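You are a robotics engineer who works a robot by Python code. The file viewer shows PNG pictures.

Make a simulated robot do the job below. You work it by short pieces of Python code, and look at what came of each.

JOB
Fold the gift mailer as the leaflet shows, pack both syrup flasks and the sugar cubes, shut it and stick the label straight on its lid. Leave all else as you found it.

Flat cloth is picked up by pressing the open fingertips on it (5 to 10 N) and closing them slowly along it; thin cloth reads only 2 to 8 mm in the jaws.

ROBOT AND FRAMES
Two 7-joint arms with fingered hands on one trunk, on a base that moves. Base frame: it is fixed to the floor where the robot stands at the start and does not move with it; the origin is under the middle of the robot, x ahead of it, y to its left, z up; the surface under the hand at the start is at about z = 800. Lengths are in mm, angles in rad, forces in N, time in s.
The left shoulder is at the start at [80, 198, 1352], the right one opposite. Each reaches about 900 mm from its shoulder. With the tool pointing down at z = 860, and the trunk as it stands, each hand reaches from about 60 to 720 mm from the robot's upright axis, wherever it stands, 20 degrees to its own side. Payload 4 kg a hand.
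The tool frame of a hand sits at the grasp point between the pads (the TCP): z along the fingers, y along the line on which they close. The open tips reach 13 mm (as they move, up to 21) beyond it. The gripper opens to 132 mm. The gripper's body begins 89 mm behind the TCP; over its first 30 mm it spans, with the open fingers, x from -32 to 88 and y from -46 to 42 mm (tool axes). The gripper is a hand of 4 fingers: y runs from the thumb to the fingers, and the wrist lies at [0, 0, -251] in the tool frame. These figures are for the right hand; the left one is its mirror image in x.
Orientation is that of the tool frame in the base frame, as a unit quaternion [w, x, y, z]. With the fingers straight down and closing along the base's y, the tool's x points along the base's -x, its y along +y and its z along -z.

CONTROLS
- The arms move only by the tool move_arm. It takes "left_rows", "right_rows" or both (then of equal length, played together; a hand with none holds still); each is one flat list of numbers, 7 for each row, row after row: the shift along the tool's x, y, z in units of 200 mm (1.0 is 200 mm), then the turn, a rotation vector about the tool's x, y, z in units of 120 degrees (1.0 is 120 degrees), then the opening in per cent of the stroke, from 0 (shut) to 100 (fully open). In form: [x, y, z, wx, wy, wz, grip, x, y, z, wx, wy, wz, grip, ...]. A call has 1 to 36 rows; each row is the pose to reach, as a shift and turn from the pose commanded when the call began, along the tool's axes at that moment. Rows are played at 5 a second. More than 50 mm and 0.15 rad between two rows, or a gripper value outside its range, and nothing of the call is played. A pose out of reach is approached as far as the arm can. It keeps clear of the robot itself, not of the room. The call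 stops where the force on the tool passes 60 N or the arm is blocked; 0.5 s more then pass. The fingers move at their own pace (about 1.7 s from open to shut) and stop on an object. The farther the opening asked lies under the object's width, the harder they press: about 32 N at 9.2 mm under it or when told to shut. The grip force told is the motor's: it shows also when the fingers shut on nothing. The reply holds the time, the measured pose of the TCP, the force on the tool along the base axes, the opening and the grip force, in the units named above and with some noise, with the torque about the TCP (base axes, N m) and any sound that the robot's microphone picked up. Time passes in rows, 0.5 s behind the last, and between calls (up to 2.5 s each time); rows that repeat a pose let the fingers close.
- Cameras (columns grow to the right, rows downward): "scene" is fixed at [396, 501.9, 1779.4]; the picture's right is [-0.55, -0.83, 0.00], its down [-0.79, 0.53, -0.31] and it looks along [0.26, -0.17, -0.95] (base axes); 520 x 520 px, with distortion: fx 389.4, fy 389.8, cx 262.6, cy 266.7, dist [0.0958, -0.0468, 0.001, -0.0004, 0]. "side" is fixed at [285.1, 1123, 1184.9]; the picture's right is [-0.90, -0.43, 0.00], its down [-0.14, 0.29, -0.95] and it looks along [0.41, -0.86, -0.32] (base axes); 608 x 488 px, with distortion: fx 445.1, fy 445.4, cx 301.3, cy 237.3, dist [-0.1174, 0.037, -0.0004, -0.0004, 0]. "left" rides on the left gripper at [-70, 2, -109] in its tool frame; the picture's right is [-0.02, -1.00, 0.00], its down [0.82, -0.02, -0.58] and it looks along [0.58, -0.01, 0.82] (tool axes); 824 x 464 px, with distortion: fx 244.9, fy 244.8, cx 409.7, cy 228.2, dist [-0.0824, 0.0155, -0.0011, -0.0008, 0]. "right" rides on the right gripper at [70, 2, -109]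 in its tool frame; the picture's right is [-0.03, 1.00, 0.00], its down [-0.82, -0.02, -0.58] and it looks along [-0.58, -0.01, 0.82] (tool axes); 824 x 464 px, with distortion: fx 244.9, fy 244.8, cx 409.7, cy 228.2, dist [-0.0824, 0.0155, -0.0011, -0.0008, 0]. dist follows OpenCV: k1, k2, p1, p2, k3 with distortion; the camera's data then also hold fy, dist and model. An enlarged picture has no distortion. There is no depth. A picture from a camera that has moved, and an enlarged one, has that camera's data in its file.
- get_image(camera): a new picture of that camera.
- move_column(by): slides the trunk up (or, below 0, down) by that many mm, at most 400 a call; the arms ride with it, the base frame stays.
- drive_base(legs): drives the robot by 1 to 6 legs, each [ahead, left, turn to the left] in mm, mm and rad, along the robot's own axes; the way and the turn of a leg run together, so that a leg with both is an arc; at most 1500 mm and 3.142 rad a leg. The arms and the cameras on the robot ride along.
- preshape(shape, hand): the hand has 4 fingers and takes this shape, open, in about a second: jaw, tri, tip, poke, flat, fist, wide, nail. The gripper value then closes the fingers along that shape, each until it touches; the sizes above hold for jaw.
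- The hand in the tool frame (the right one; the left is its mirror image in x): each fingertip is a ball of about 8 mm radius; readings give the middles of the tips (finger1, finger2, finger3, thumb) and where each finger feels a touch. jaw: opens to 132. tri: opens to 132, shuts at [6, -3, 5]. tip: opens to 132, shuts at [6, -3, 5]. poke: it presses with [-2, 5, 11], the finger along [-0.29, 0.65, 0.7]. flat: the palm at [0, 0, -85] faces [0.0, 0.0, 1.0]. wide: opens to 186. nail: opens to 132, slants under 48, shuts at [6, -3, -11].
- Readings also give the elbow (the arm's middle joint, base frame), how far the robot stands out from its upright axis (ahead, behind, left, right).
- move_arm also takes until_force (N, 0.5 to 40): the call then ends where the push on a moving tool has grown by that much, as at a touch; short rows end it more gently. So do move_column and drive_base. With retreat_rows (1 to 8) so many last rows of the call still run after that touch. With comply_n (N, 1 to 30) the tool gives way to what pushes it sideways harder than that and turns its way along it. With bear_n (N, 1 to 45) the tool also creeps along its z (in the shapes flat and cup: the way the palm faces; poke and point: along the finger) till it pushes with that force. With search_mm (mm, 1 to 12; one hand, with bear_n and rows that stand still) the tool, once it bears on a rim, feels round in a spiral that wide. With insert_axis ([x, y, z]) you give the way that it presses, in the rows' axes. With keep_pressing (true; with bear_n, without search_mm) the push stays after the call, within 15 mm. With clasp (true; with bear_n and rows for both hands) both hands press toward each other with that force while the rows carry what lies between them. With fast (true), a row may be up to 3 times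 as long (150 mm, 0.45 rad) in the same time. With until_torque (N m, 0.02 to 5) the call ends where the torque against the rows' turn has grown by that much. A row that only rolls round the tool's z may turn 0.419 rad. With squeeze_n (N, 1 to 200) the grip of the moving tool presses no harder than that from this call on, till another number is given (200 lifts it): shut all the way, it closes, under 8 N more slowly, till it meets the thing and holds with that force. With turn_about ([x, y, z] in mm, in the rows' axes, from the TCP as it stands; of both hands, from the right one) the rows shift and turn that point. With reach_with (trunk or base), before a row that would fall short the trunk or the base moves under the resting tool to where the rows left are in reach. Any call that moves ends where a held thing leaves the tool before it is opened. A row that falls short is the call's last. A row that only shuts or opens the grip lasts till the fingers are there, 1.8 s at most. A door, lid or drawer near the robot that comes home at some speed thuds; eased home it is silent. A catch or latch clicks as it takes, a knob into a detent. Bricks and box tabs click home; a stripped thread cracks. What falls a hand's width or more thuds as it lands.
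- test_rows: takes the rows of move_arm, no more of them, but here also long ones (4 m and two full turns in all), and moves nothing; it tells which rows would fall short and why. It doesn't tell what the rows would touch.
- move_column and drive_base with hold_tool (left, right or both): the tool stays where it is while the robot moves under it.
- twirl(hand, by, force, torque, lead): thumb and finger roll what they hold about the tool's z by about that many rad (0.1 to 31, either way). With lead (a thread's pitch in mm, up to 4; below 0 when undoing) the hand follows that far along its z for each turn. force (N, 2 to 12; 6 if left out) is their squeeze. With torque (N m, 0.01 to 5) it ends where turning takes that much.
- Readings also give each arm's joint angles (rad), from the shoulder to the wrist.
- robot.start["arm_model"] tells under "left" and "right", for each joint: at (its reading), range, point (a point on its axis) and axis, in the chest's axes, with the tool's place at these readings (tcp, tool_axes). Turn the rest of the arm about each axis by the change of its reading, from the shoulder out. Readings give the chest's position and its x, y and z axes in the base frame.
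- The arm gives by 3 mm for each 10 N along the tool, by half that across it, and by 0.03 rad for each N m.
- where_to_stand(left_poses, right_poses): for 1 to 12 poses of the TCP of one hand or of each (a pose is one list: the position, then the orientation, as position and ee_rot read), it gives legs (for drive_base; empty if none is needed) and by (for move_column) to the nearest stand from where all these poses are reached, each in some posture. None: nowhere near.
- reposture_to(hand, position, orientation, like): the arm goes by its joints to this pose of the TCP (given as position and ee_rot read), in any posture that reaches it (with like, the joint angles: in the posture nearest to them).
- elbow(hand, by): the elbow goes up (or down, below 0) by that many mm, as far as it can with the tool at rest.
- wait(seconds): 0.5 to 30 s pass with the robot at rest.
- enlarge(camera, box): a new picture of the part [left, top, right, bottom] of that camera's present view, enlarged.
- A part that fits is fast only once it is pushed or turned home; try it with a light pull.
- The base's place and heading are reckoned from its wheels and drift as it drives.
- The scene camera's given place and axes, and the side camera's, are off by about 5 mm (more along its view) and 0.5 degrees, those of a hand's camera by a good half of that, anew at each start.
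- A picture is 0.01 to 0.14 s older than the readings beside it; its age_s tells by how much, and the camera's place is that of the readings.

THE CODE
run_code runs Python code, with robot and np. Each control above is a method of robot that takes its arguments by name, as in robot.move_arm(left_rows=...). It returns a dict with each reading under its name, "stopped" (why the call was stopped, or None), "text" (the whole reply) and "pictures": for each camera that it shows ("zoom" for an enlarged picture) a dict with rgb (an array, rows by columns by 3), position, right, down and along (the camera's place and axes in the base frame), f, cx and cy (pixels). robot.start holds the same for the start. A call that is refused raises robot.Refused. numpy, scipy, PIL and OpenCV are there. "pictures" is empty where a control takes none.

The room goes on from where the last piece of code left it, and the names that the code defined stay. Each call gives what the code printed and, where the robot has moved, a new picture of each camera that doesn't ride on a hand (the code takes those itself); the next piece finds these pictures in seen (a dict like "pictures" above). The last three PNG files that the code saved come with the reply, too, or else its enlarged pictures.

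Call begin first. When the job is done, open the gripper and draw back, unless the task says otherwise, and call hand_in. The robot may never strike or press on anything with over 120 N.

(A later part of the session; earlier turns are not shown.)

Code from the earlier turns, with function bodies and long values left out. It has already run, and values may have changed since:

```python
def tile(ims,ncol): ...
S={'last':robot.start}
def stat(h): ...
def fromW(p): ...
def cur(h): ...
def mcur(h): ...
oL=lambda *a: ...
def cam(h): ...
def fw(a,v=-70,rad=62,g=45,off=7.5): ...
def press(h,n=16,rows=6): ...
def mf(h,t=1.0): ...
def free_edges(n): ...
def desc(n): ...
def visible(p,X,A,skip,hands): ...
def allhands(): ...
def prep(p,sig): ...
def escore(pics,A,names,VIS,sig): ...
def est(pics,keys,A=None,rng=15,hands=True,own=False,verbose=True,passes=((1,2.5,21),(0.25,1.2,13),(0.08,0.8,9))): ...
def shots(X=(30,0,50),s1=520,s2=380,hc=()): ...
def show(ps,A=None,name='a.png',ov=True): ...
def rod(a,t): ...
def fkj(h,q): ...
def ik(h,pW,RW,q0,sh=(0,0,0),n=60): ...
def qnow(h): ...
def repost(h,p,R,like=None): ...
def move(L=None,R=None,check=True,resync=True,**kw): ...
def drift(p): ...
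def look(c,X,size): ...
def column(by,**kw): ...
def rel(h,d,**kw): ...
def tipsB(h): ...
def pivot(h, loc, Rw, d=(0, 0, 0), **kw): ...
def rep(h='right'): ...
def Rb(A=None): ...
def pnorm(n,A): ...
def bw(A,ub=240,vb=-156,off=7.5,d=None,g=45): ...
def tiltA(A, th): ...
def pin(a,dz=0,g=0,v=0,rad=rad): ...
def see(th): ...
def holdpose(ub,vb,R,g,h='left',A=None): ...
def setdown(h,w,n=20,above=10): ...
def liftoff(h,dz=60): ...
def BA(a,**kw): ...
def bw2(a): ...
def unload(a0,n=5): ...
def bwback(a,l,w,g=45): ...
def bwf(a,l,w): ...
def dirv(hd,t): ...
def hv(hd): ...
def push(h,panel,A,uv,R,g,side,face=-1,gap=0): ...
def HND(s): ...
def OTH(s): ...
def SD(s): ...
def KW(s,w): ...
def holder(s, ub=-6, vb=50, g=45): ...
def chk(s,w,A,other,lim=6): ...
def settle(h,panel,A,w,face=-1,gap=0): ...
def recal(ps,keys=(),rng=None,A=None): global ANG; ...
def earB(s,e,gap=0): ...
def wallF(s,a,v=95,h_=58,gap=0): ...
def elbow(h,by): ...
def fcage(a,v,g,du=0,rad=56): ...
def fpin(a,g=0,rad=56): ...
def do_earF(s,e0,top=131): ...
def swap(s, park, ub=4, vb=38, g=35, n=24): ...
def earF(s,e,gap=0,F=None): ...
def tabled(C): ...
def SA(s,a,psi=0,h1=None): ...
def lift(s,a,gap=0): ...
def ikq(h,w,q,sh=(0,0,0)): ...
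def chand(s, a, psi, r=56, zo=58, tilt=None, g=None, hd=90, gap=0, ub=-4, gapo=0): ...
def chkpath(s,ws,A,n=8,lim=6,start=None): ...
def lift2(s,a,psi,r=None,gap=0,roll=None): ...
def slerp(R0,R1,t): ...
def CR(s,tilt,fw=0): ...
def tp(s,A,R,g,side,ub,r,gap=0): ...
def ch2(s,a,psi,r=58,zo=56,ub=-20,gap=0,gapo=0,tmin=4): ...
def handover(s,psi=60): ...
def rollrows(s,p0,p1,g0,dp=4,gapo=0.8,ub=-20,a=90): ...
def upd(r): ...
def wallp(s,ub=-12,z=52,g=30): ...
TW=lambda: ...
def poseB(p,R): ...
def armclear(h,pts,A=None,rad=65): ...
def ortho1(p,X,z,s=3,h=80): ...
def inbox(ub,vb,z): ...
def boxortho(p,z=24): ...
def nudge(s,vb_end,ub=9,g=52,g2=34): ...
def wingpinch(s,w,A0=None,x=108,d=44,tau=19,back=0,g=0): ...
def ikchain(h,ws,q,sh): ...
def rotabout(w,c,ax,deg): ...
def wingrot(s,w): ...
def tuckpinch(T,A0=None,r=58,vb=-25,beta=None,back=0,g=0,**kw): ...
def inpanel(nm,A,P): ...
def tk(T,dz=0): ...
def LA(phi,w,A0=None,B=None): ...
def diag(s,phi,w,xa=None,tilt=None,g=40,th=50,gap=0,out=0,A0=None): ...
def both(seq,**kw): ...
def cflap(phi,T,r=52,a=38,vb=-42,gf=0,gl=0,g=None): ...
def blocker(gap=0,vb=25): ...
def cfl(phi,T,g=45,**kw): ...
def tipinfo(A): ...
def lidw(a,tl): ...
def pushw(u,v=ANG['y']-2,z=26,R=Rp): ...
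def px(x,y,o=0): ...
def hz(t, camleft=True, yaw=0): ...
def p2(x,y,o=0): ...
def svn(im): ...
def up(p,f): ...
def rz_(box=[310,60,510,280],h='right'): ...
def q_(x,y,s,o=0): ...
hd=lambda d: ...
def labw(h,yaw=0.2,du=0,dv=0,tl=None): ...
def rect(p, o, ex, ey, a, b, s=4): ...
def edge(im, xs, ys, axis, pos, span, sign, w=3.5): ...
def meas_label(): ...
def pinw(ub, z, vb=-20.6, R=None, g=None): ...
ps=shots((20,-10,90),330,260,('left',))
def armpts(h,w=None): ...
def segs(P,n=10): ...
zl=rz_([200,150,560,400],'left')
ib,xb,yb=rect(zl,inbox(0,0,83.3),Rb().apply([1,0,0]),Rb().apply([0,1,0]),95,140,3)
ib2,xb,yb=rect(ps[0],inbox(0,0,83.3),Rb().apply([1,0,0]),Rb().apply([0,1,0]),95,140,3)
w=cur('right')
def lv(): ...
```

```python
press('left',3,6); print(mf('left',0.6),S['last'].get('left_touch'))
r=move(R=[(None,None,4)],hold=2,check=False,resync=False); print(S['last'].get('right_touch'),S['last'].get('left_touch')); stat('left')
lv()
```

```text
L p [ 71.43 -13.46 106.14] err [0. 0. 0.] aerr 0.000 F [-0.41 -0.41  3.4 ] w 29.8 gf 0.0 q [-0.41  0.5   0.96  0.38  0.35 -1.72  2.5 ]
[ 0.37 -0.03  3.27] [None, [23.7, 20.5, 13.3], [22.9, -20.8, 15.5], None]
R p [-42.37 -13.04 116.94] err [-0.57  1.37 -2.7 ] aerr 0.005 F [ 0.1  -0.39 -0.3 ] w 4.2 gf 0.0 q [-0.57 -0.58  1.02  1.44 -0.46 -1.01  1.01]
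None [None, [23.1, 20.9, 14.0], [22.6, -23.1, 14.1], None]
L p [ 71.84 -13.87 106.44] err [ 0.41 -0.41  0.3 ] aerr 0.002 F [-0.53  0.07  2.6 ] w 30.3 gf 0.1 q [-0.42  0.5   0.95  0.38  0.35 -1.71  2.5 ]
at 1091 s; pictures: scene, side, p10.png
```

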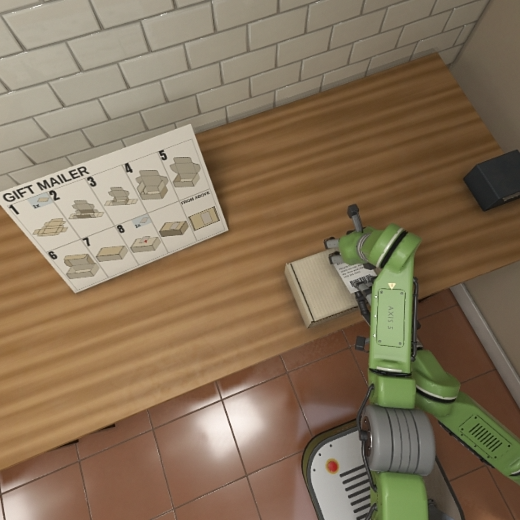

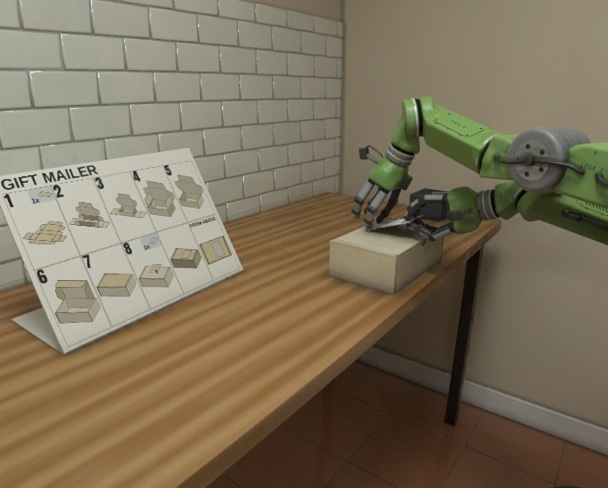

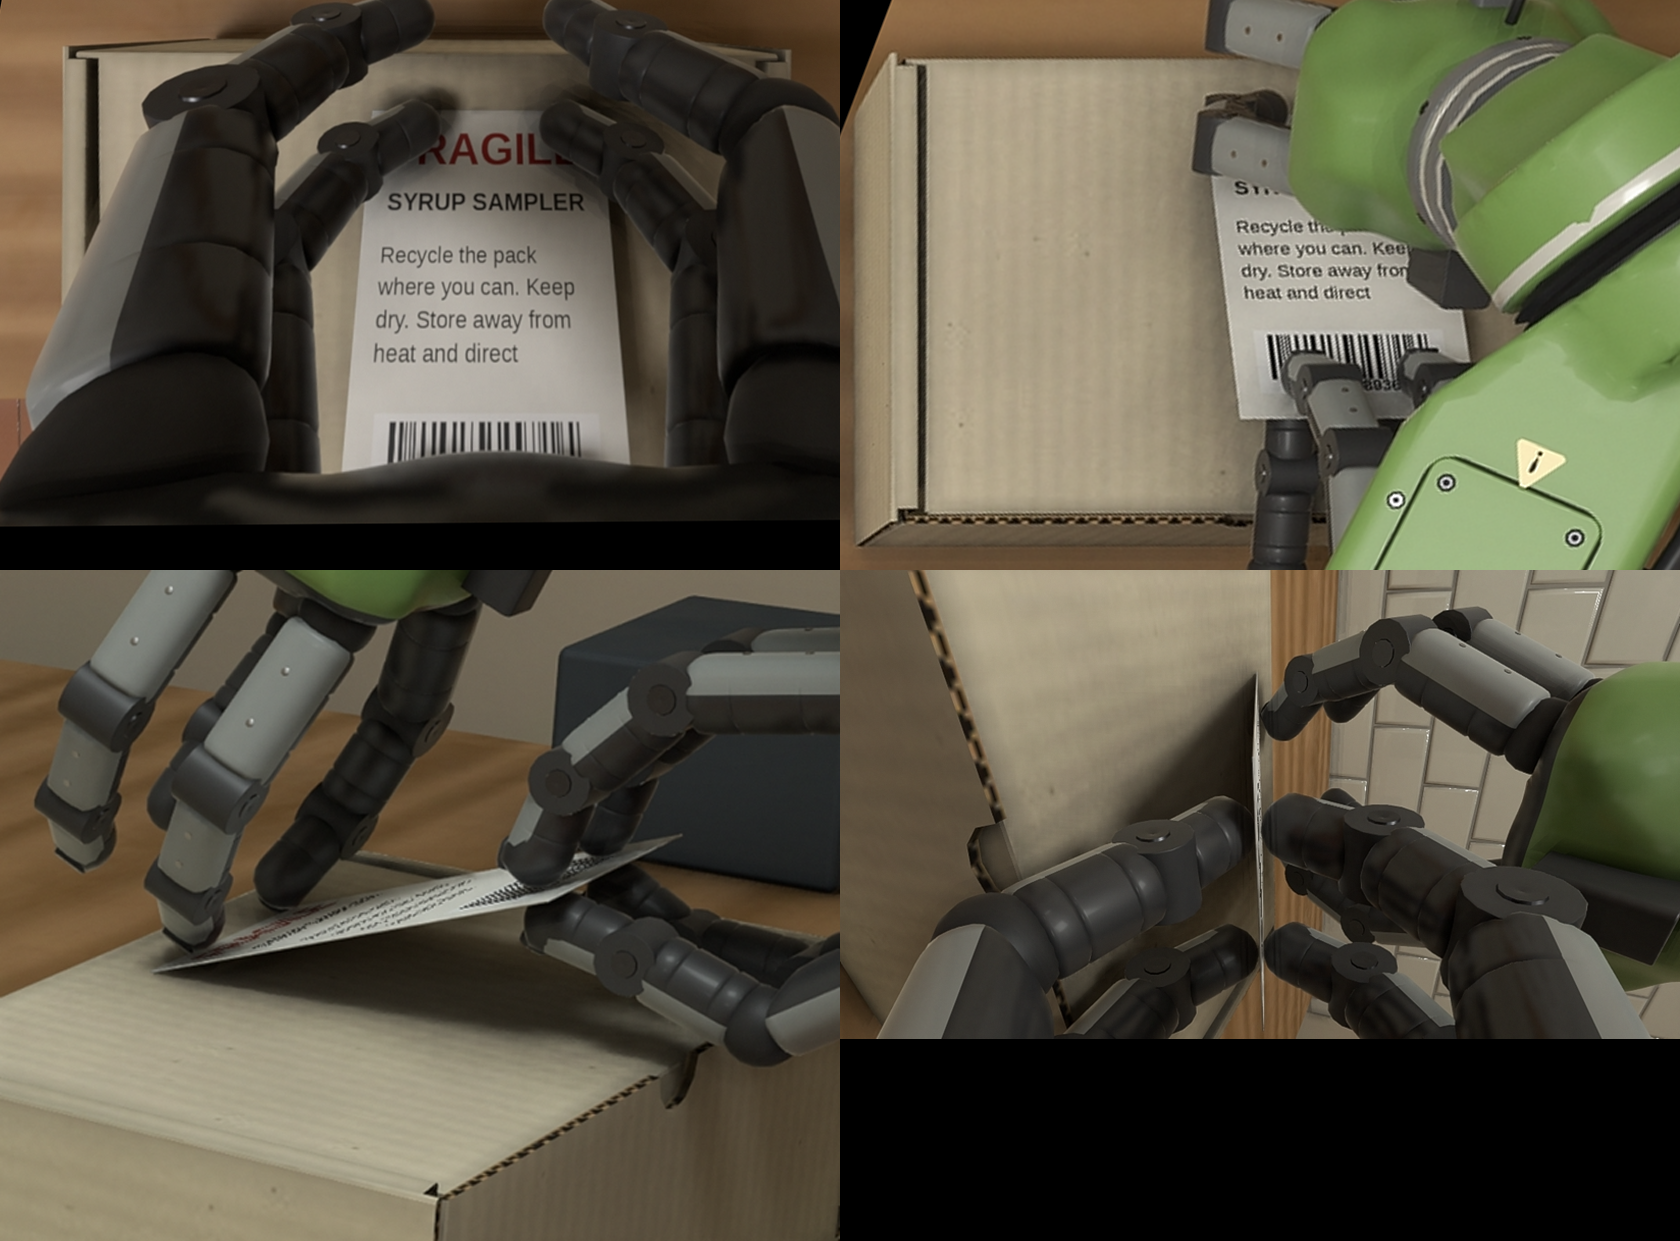

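```python
p,R,g=cur('right')
r=move(R=[(p+R.apply([0,0,-7]),R,4)],step=2.5,check=False,resync=False,until_force=3)
pa=look('side',(10,-10,95),170)
r=move(R=[(p+R.apply([0,0,-22]),R,4)],step=2.5,check=False,resync=False,until_force=3); stat('left'); print(S['last'].get('left_touch'))
lv()
```

```text
R p [-48.7  -13.69 121.44] err [-0.32  0.75 -0.59] aerr 0.008 F [-0.82  0.41  0.2 ] w 4.2 gf 0.0 q [-0.58 -0.6   1.03  1.46 -0.46 -1.02  1.02]
R p [-61.33 -14.27 126.24] err [ 1.14  0.24 -0.92] aerr 0.007 F [-0.02 -0.32  0.7 ] w 4.4 gf 0.0 q [-0.61 -0.64  1.04  1.51 -0.46 -1.06  1.04]
L p [ 72.47 -13.92 104.84] err [ 1.04 -0.46 -1.3 ] aerr 0.003 F [-1.16  0.53  3.  ] w 29.6 gf 0.0 q [-0.42  0.5   0.95  0.38  0.35 -1.71  2.5 ]
[None, [23.4, 22.0, 15.0], None, None]
at 1093 s; pictures: scene, side, p11.png
```

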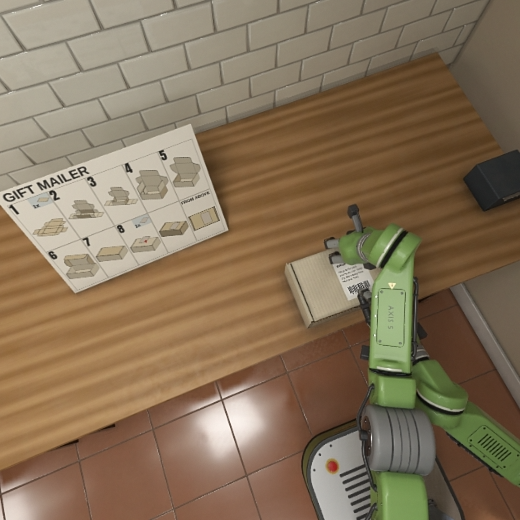

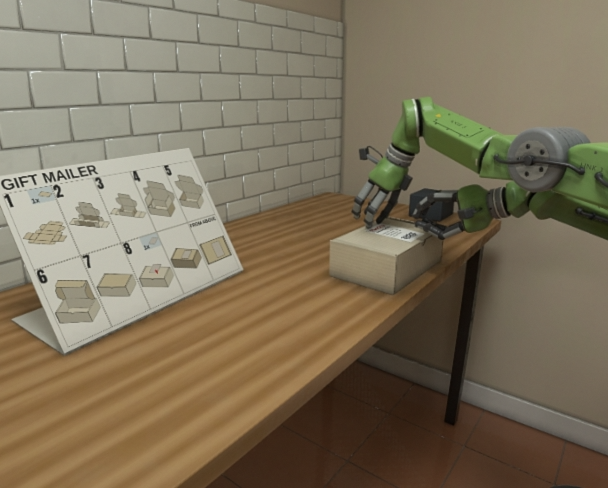

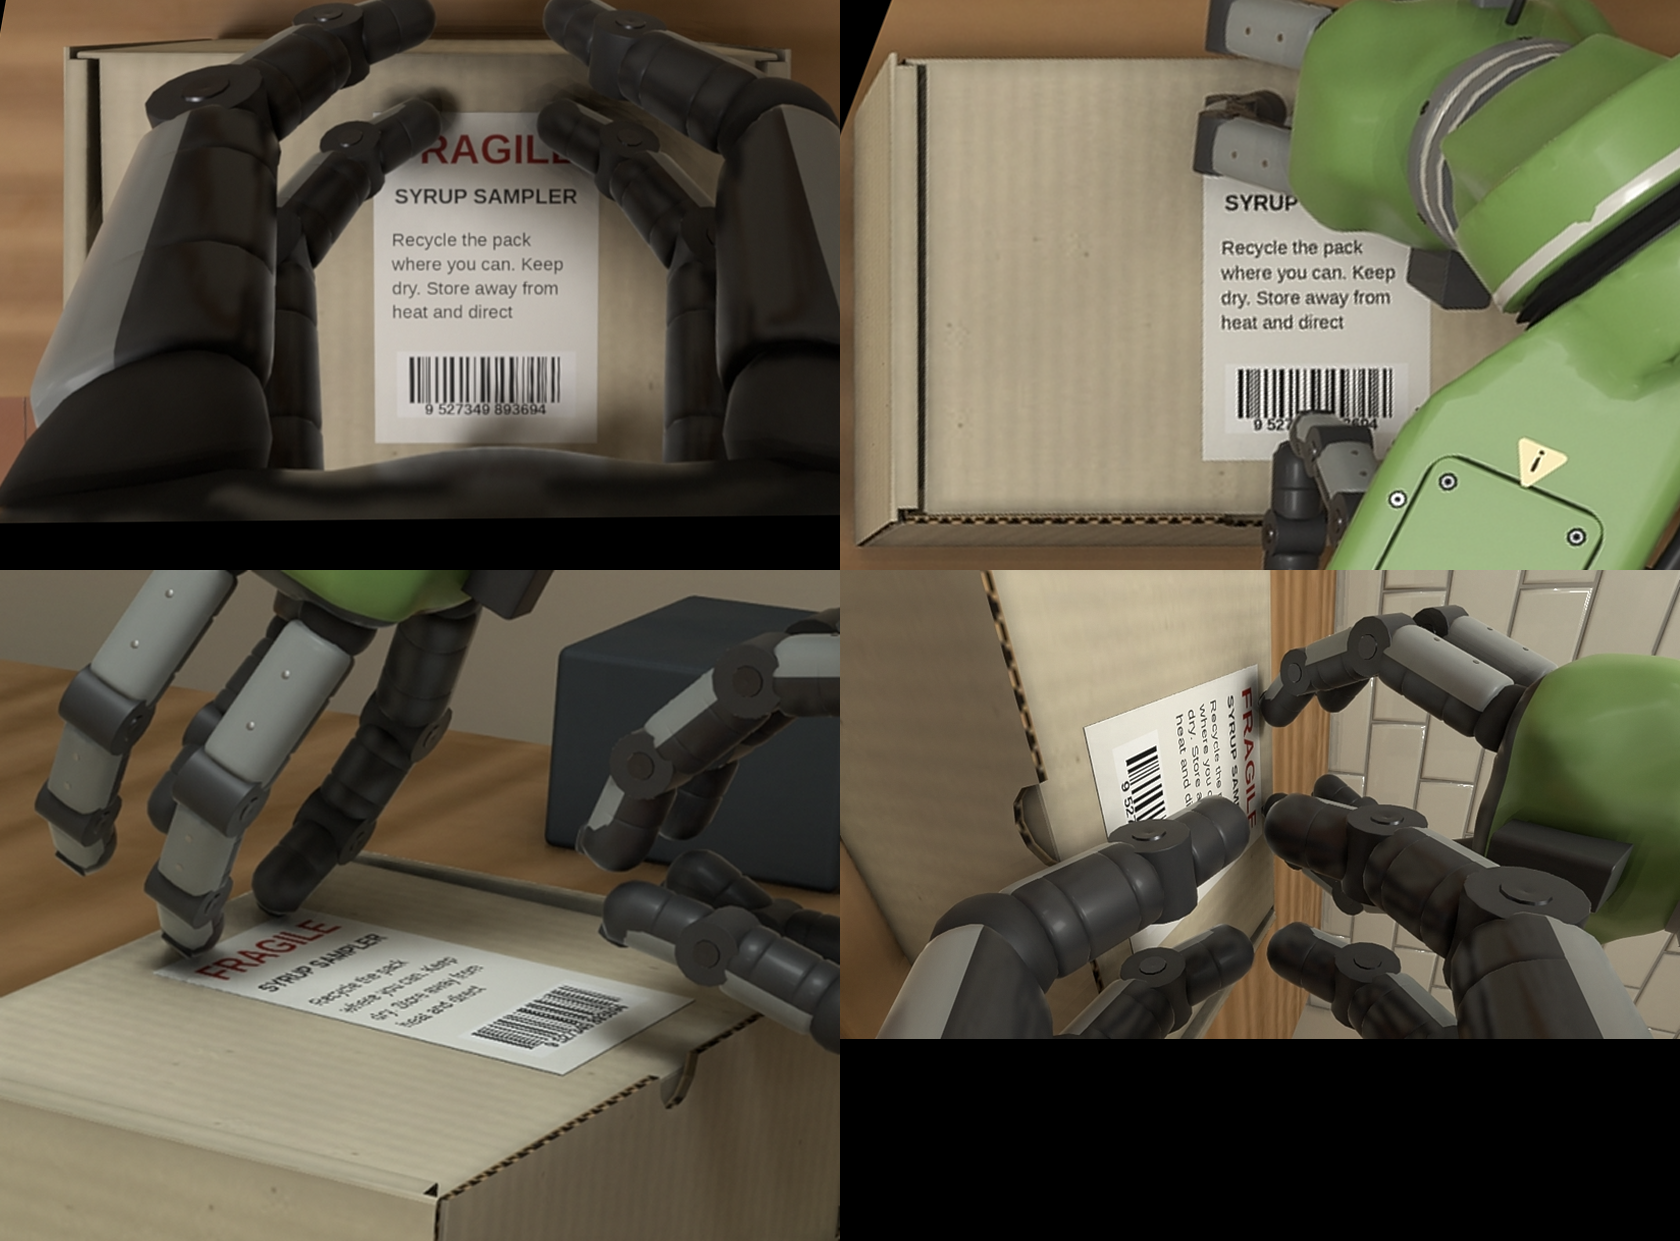

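```python
move(R=[(np.array([-66,-70,135.]),hz(22),10),(np.array([-10,-200,165.]),hz(30),30)],step=15)
press('left',6,6)
liftw=cur('left'); move(L=[(liftw[0]+[0,0,22],liftw[1],liftw[2])],step=8,resync=False)
RV=Rb()*oL(0,0,0)
def prs(ub,n=8,g=27,vb=-20.6):
    move(L=[(inbox(ub+2,vb,112),RV,g)],step=12,quiet=True)
    move(L=[(inbox(ub+2,vb,94),RV,g)],step=2,until_force=2.5,quiet=True)
    move(L=[(None,None,None)],hold=9,bear_n=n,check=False,quiet=True); stat('left'); print('   touch',[t is not None for t in (S['last'].get('left_touch') or [])])
    p=mcur('left')[0]; move(L=[(p+[0,0,15],RV,g)],step=6,quiet=True,resync=False)
prs(31)
ps=shots((0,-10,90),330,240,('left',)); svn(tile([up(ps[0],1.5),up(ps[1],1.4),up(ps[2],1.0)],2)[:1260])
```

```text
R p [  -7.97 -199.36  164.94] err [ 2.03  0.64 -0.06] aerr 0.006 F [-0.24  0.56 -0.5 ] w 40.5 gf 0.1 q [ 0.05 -0.63  1.28  1.42  0.38 -1.21  0.29]
L p [ 74.34 -13.15 103.84] err [0. 0. 0.] aerr 0.000 F [-1.41  0.68  6.3 ] w 29.5 gf 0.1 q [-0.41  0.51  0.94  0.38  0.35 -1.71  2.49]
L p [ 74.24 -14.82 121.84] err [-0.1  -1.67 -4.  ] aerr 0.002 F [ 0.39  0.51 -1.1 ] w 30.0 gf 0.0 q [-0.41  0.53  0.97  0.36  0.37 -1.75  2.51]
L p [ 32.87 -14.65  95.64] err [0. 0. 0.] aerr 0.000 F [-2.4   0.53  8.7 ] w 35.2 gf 0.0 q [-0.38  0.98  0.49  0.23  0.71 -2.09  2.66]
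   touch [True, False, False, True]
at 1106 s; pictures: scene, side, p12.png
```

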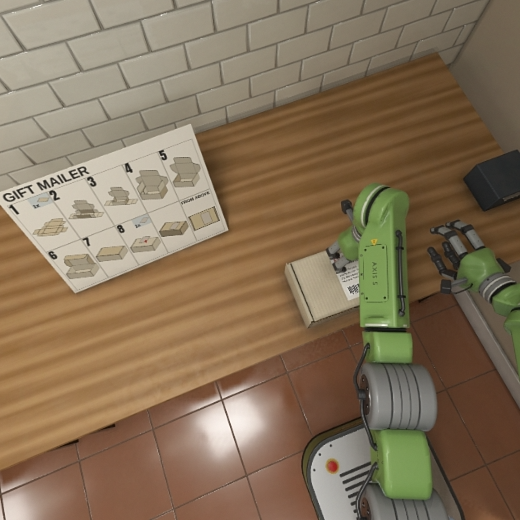

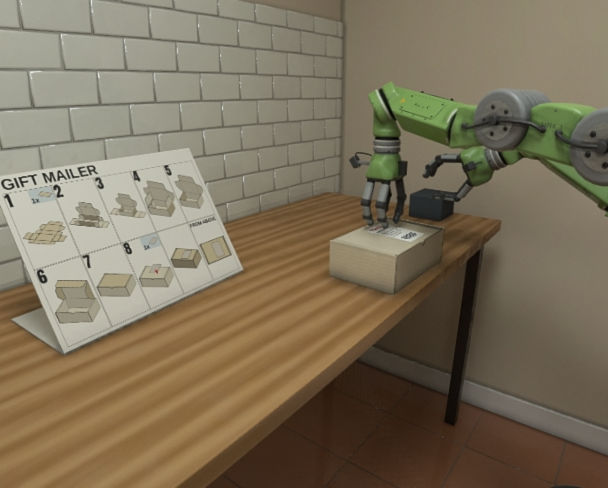

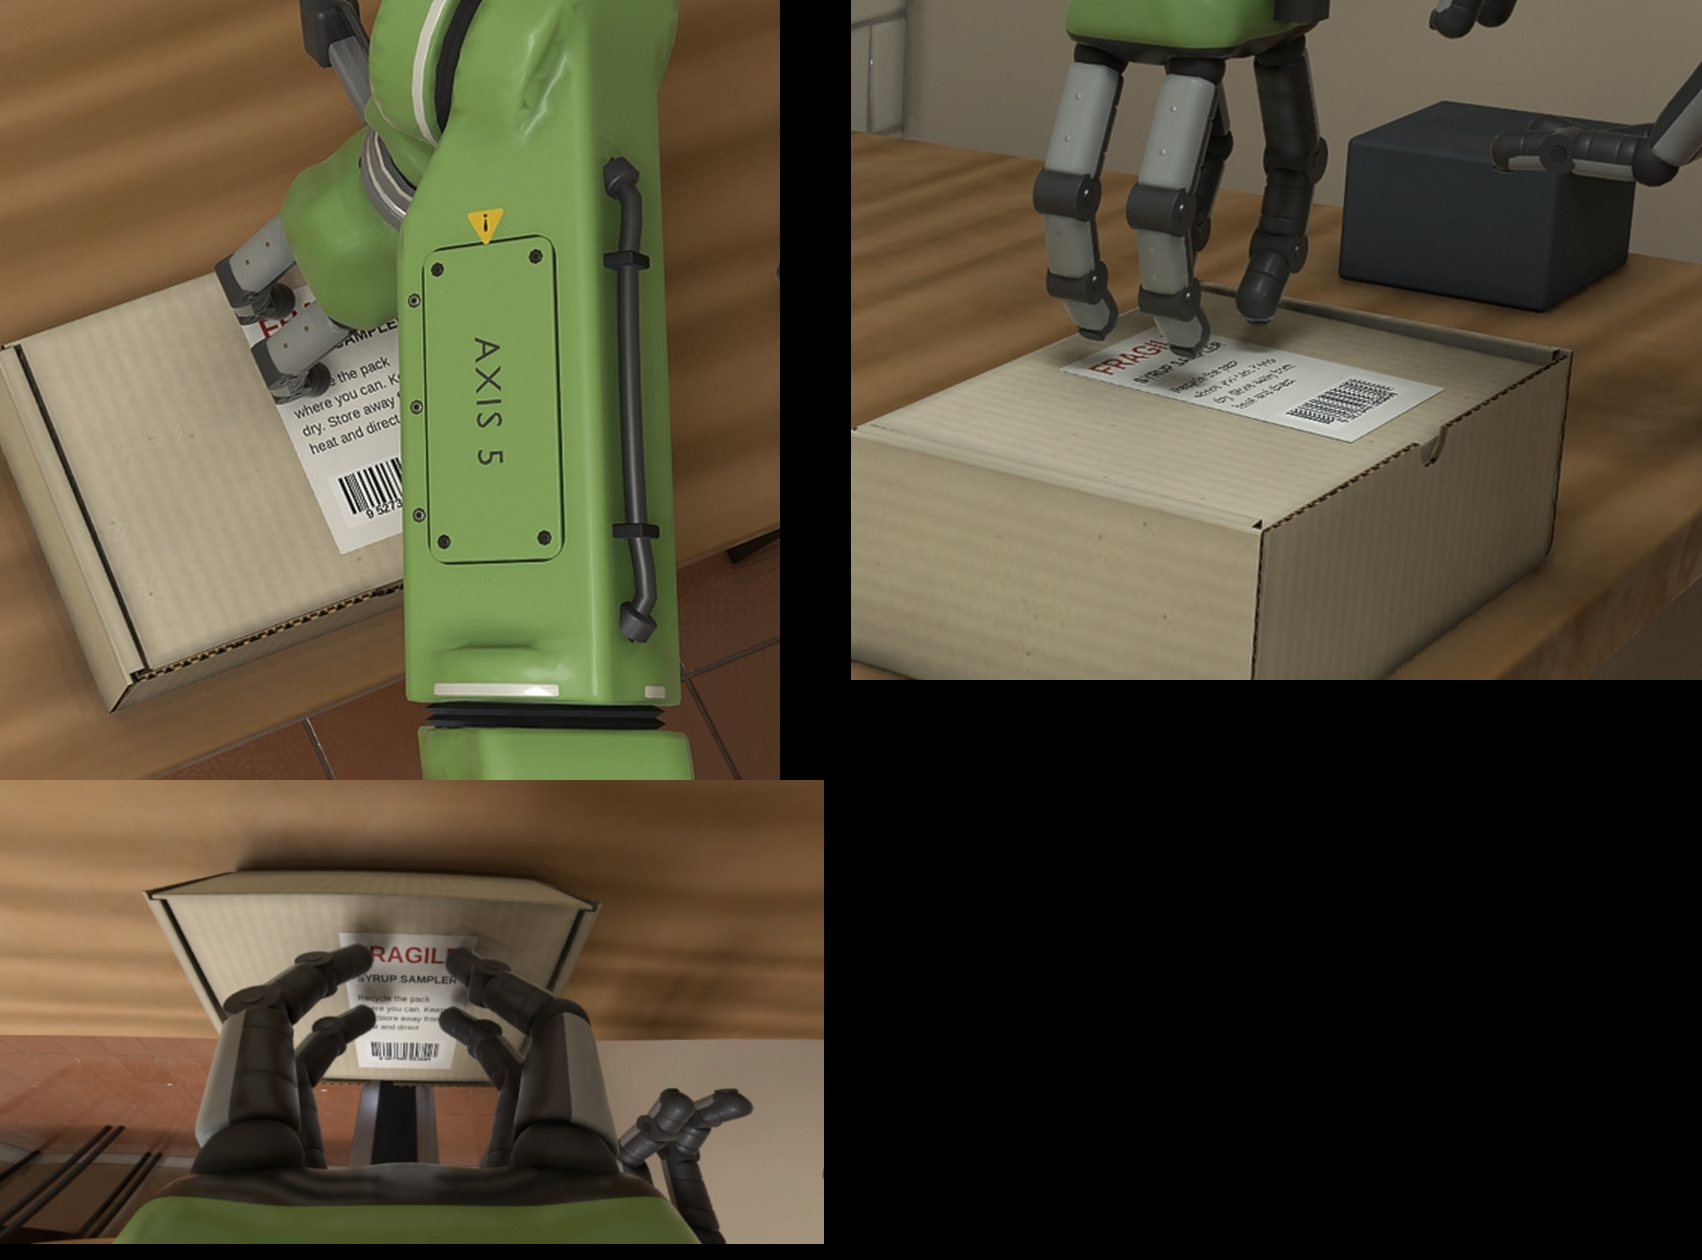

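```python
RV=Rb()*oL(0,1.8,0)
for ub in(15,0,-15,-32): prs(ub,n=9)
ps=shots((0,-10,90),330,240,('left',)); svn(tile([up(ps[0],1.5),up(ps[1],1.4),up(ps[2],1.0)],2)[:1260])
```

```text
L p [ 20.01 -16.83  95.24] err [0. 0. 0.] aerr 0.000 F [-1.09 -0.17  8.2 ] w 34.5 gf 0.0 q [-0.39  0.82  0.67  0.29  0.76 -2.19  2.72]
   touch [True, True, True, False]
L p [  5.44 -13.77  95.14] err [0. 0. 0.] aerr 0.000 F [-2.91  1.75 10.2 ] w 35.8 gf 0.1 q [-0.39  0.72  0.79  0.29  0.78 -2.22  2.75]
   touch [True, True, True, False]
L p [-10.18 -14.79  94.74] err [0. 0. 0.] aerr 0.000 F [-1.82 -0.15  9.5 ] w 35.6 gf 0.2 q [-0.41  0.62  0.92  0.28  0.79 -2.25  2.78]
   touch [True, True, True, False]
L p [-28.59 -15.78  93.64] err [0. 0. 0.] aerr 0.000 F [-2.5   0.51  9.2 ] w 36.2 gf 0.1 q [-0.42  0.52  1.04  0.27  0.81 -2.27  2.81]
   touch [True, True, True, False]
at 1132 s; pictures: scene, side, p13.png
```

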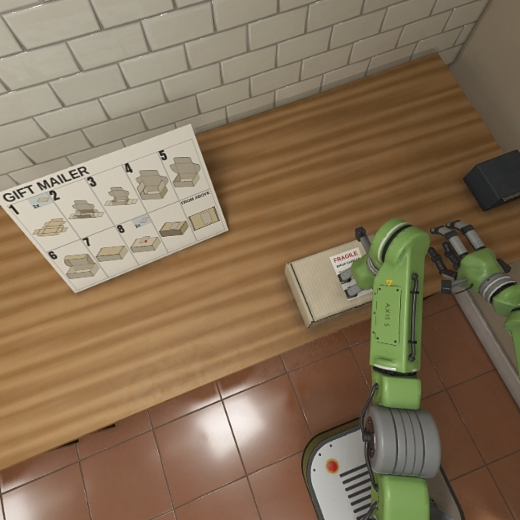

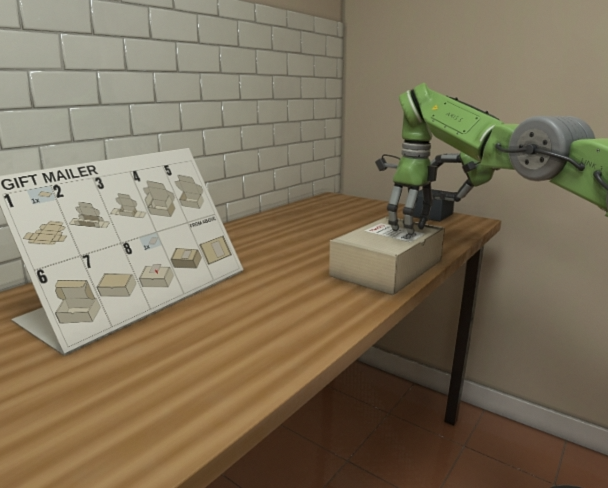

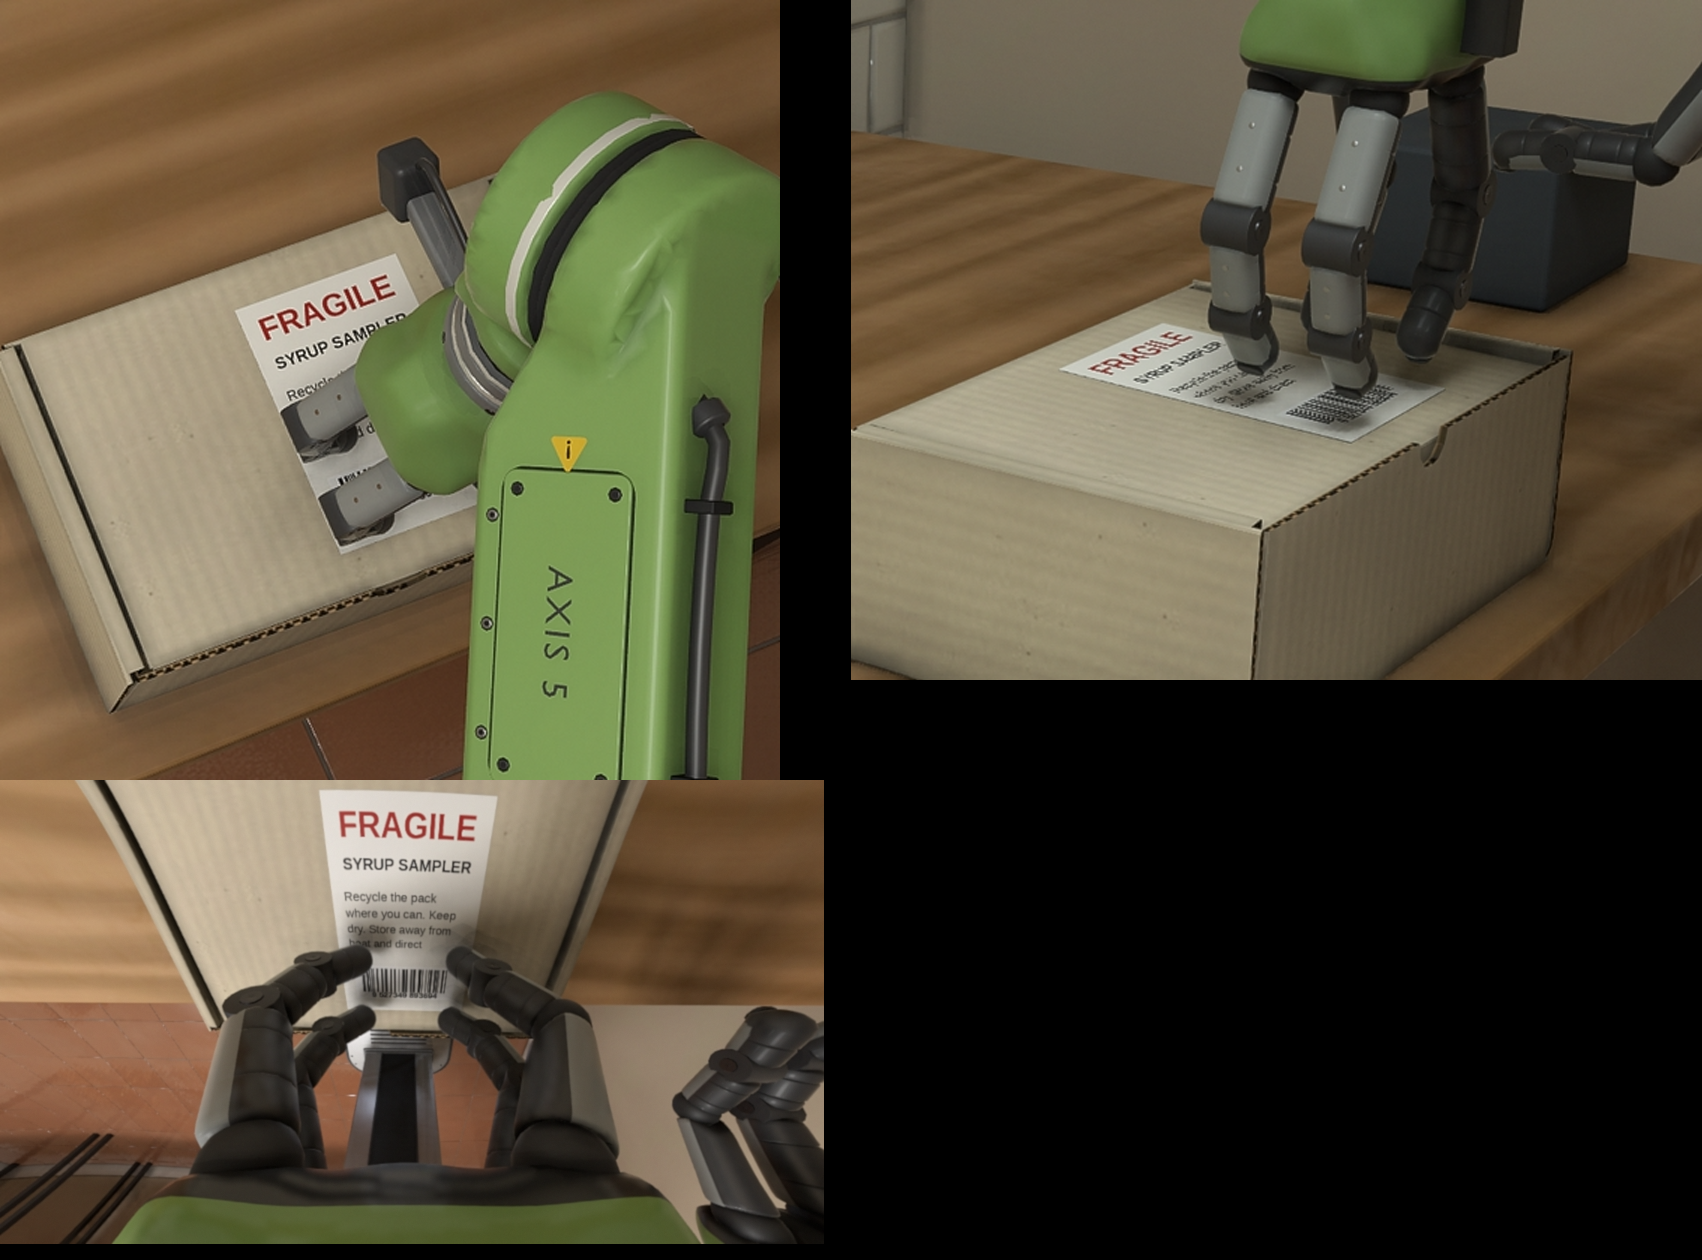

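```python
prs(0,n=14,g=5)
def lab_in_box():
    p=look('scene',(0,0,85),330)
    ib,xb,yb=rect(p,inbox(0,0,83.0),Rb().apply([1,0,0]),Rb().apply([0,1,0]),95,140,3); return ib,xb,yb
i0,xb,yb=lab_in_box()
move(L=[(inbox(2,-20.6,94),RV,5)],step=2,until_force=2,quiet=True)
p=mcur('left')[0]
move(L=[(p+[0,7,0],RV,5)],step=1.5,bear_n=3,check=False,resync=False); print(S['last'].get('left_touch'))
p=mcur('left')[0]; move(L=[(p+[0,0,18],RV,5)],step=6,quiet=True,resync=False)
i1,xb,yb=lab_in_box()
for im in(i0,i1): print('label left',edge(im,xb,yb,1,18,(25,52),-1),'far',edge(im,xb,yb,0,57,(-5,15),-1),'lid left',edge(im,xb,yb,1,110,(-65,65),-1,2.5))
svn(tile([i0,i1],2))
```

```text
>> stopped in row 10 (left hand): the force on the tool changed by as much as was asked; the commanded pose now lies on the row's line, as far along as the tool got | ["stopped in row 10 (left hand): the force on the tool changed by as much as was asked; the commanded pose now lies on the row's line, as far along as the tool got"]
L p [  4.81 -16.19  94.24] err [0. 0. 0.] aerr 0.000 F [-1.31 -0.53 15.7 ] w 6.1 gf 0.0 q [-0.4   0.72  0.83  0.23  0.75 -2.18  2.72]
   touch [True, True, True, True]
L p [-0.38 -6.15 95.44] err [0. 0. 0.] aerr 0.000 F [ 0.36 -0.63  2.3 ] w 6.2 gf 0.0 q [-0.38  0.66  0.89  0.27  0.79 -2.23  2.75]
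[None, None, [19.2, -9.1, 14.1], [-18.2, -13.5, 15.7]]
label left (np.float64(18.95), np.float64(-0.15), 27) far (np.float64(56.32), np.float64(0.21), 20) lid left (np.float64(111.56), np.float64(-0.26), 125)
label left (np.float64(19.62), np.float64(-0.94), 27) far (np.float64(56.31), np.float64(0.23), 20) lid left (np.float64(111.56), np.float64(-0.25), 124)
at 1143 s; pictures: scene, side, p14.png
```

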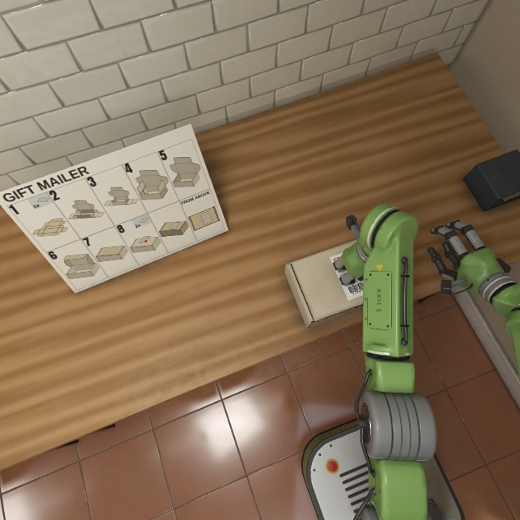

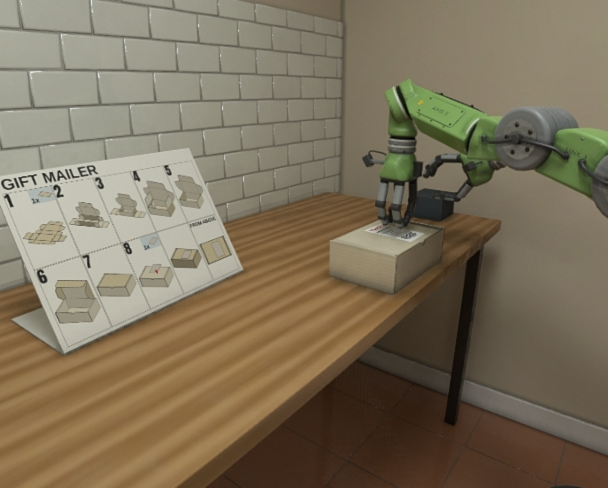

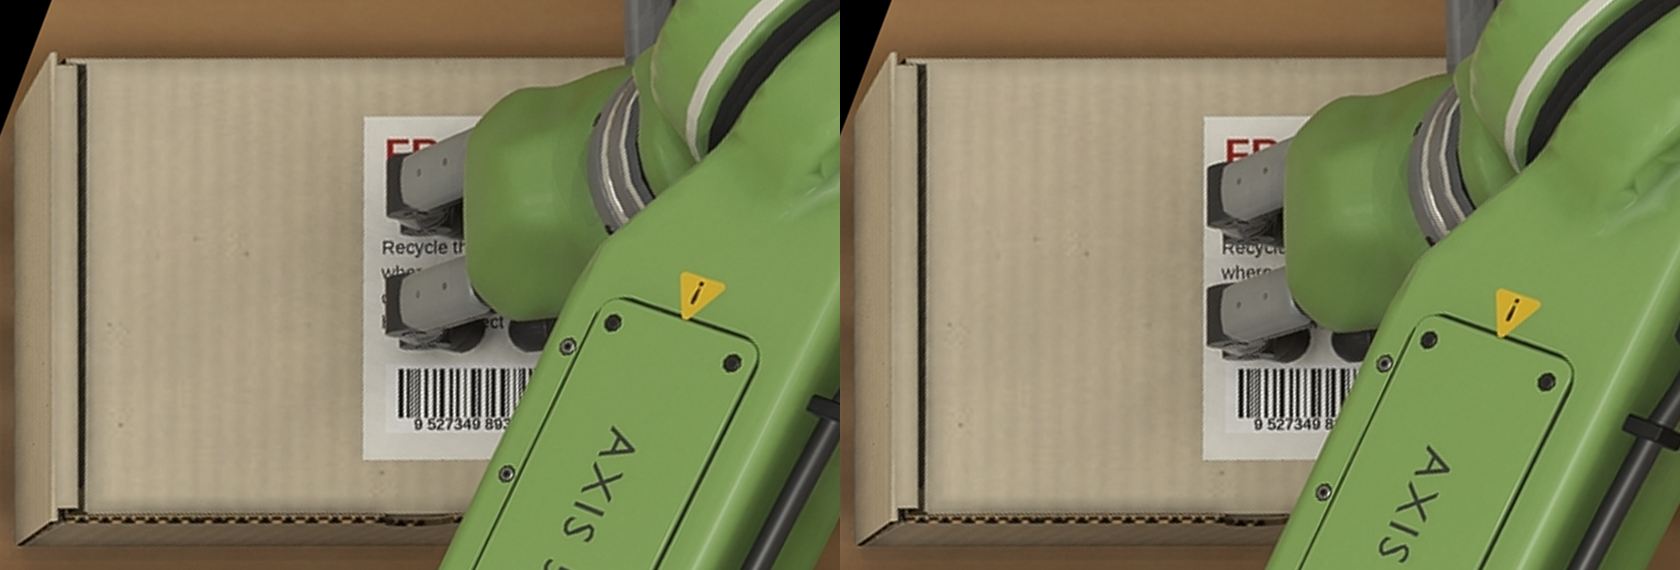

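```python
move(L=[(np.array([-5,10,190.]),oL(0,12,0),40),(np.array([-20,200,250.]),oL(-25,20,0),100),(np.array([-60,330,250.]),oL(-30,20,0),100)],step=25)
move(R=[(np.array([0,-260,220.]),hz(40),100)],step=25)
upd(robot.wait(seconds=8))
i2,xb,yb=lab_in_box()
eL=edge(i2,xb,yb,1,18,(-52,52),-1); eR=edge(i2,xb,yb,1,-58,(-52,52),1); eF=edge(i2,xb,yb,0,57,(-54,14),-1); eN=edge(i2,xb,yb,0,-58,(-54,14),1)
print('label L',eL,'R',eR,'far',eF,'near',eN)
print('box back',edge(i2,xb,yb,0,77,(-100,100),-1),'right outer',edge(i2,xb,yb,1,-121.5,(-65,65),1),'lid left',edge(i2,xb,yb,1,110,(-65,65),-1,2.5),'lid right',edge(i2,xb,yb,1,-110,(-65,65),1,2.5))
pa=look('side',(0,6,50),300)
svn(np.vstack([tile([i2,up(pa,840/608)],2),tile([up(cam('left'),840/824),up(cam('right'),840/824)],2)]))
z1=robot.enlarge(camera='scene',box=[155,190,235,255])['pictures']['zoom']; z2=robot.enlarge(camera='side',box=[165,215,245,280])['pictures']['zoom']
svn(tile([up(z1,1.5),up(z2,1.5)],2))
```

```text
L p [-58.85 329.69 251.44] err [ 1.15 -0.31  1.44] aerr 0.006 F [-0.19 -0.05 -0.5 ] w 129.2 gf 0.1 q [ 0.29  0.08  1.69  0.56  1.22 -2.66  1.93]
R p [  -1.11 -259.8   221.94] err [-1.11  0.2   1.94] aerr 0.004 F [ 0.7   0.07 -0.6 ] w 100.2 gf 0.1 q [ 0.21 -0.46  1.63  1.07  0.66 -1.66  0.33]
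label L (np.float64(18.98), np.float64(-0.2), 104) R (np.float64(-56.83), np.float64(-0.39), 104) far (np.float64(56.31), np.float64(0.27), 68) near (np.float64(-58.12), np.float64(0.29), 68)
box back (np.float64(75.7), np.float64(0.09), 200) right outer (np.float64(-121.41), np.float64(0.09), 130) lid left (np.float64(111.55), np.float64(-0.25), 125) lid right (np.float64(-108.48), np.float64(-0.78), 112)
at 1157 s; pictures: scene, side, p15.png, p16.png
```

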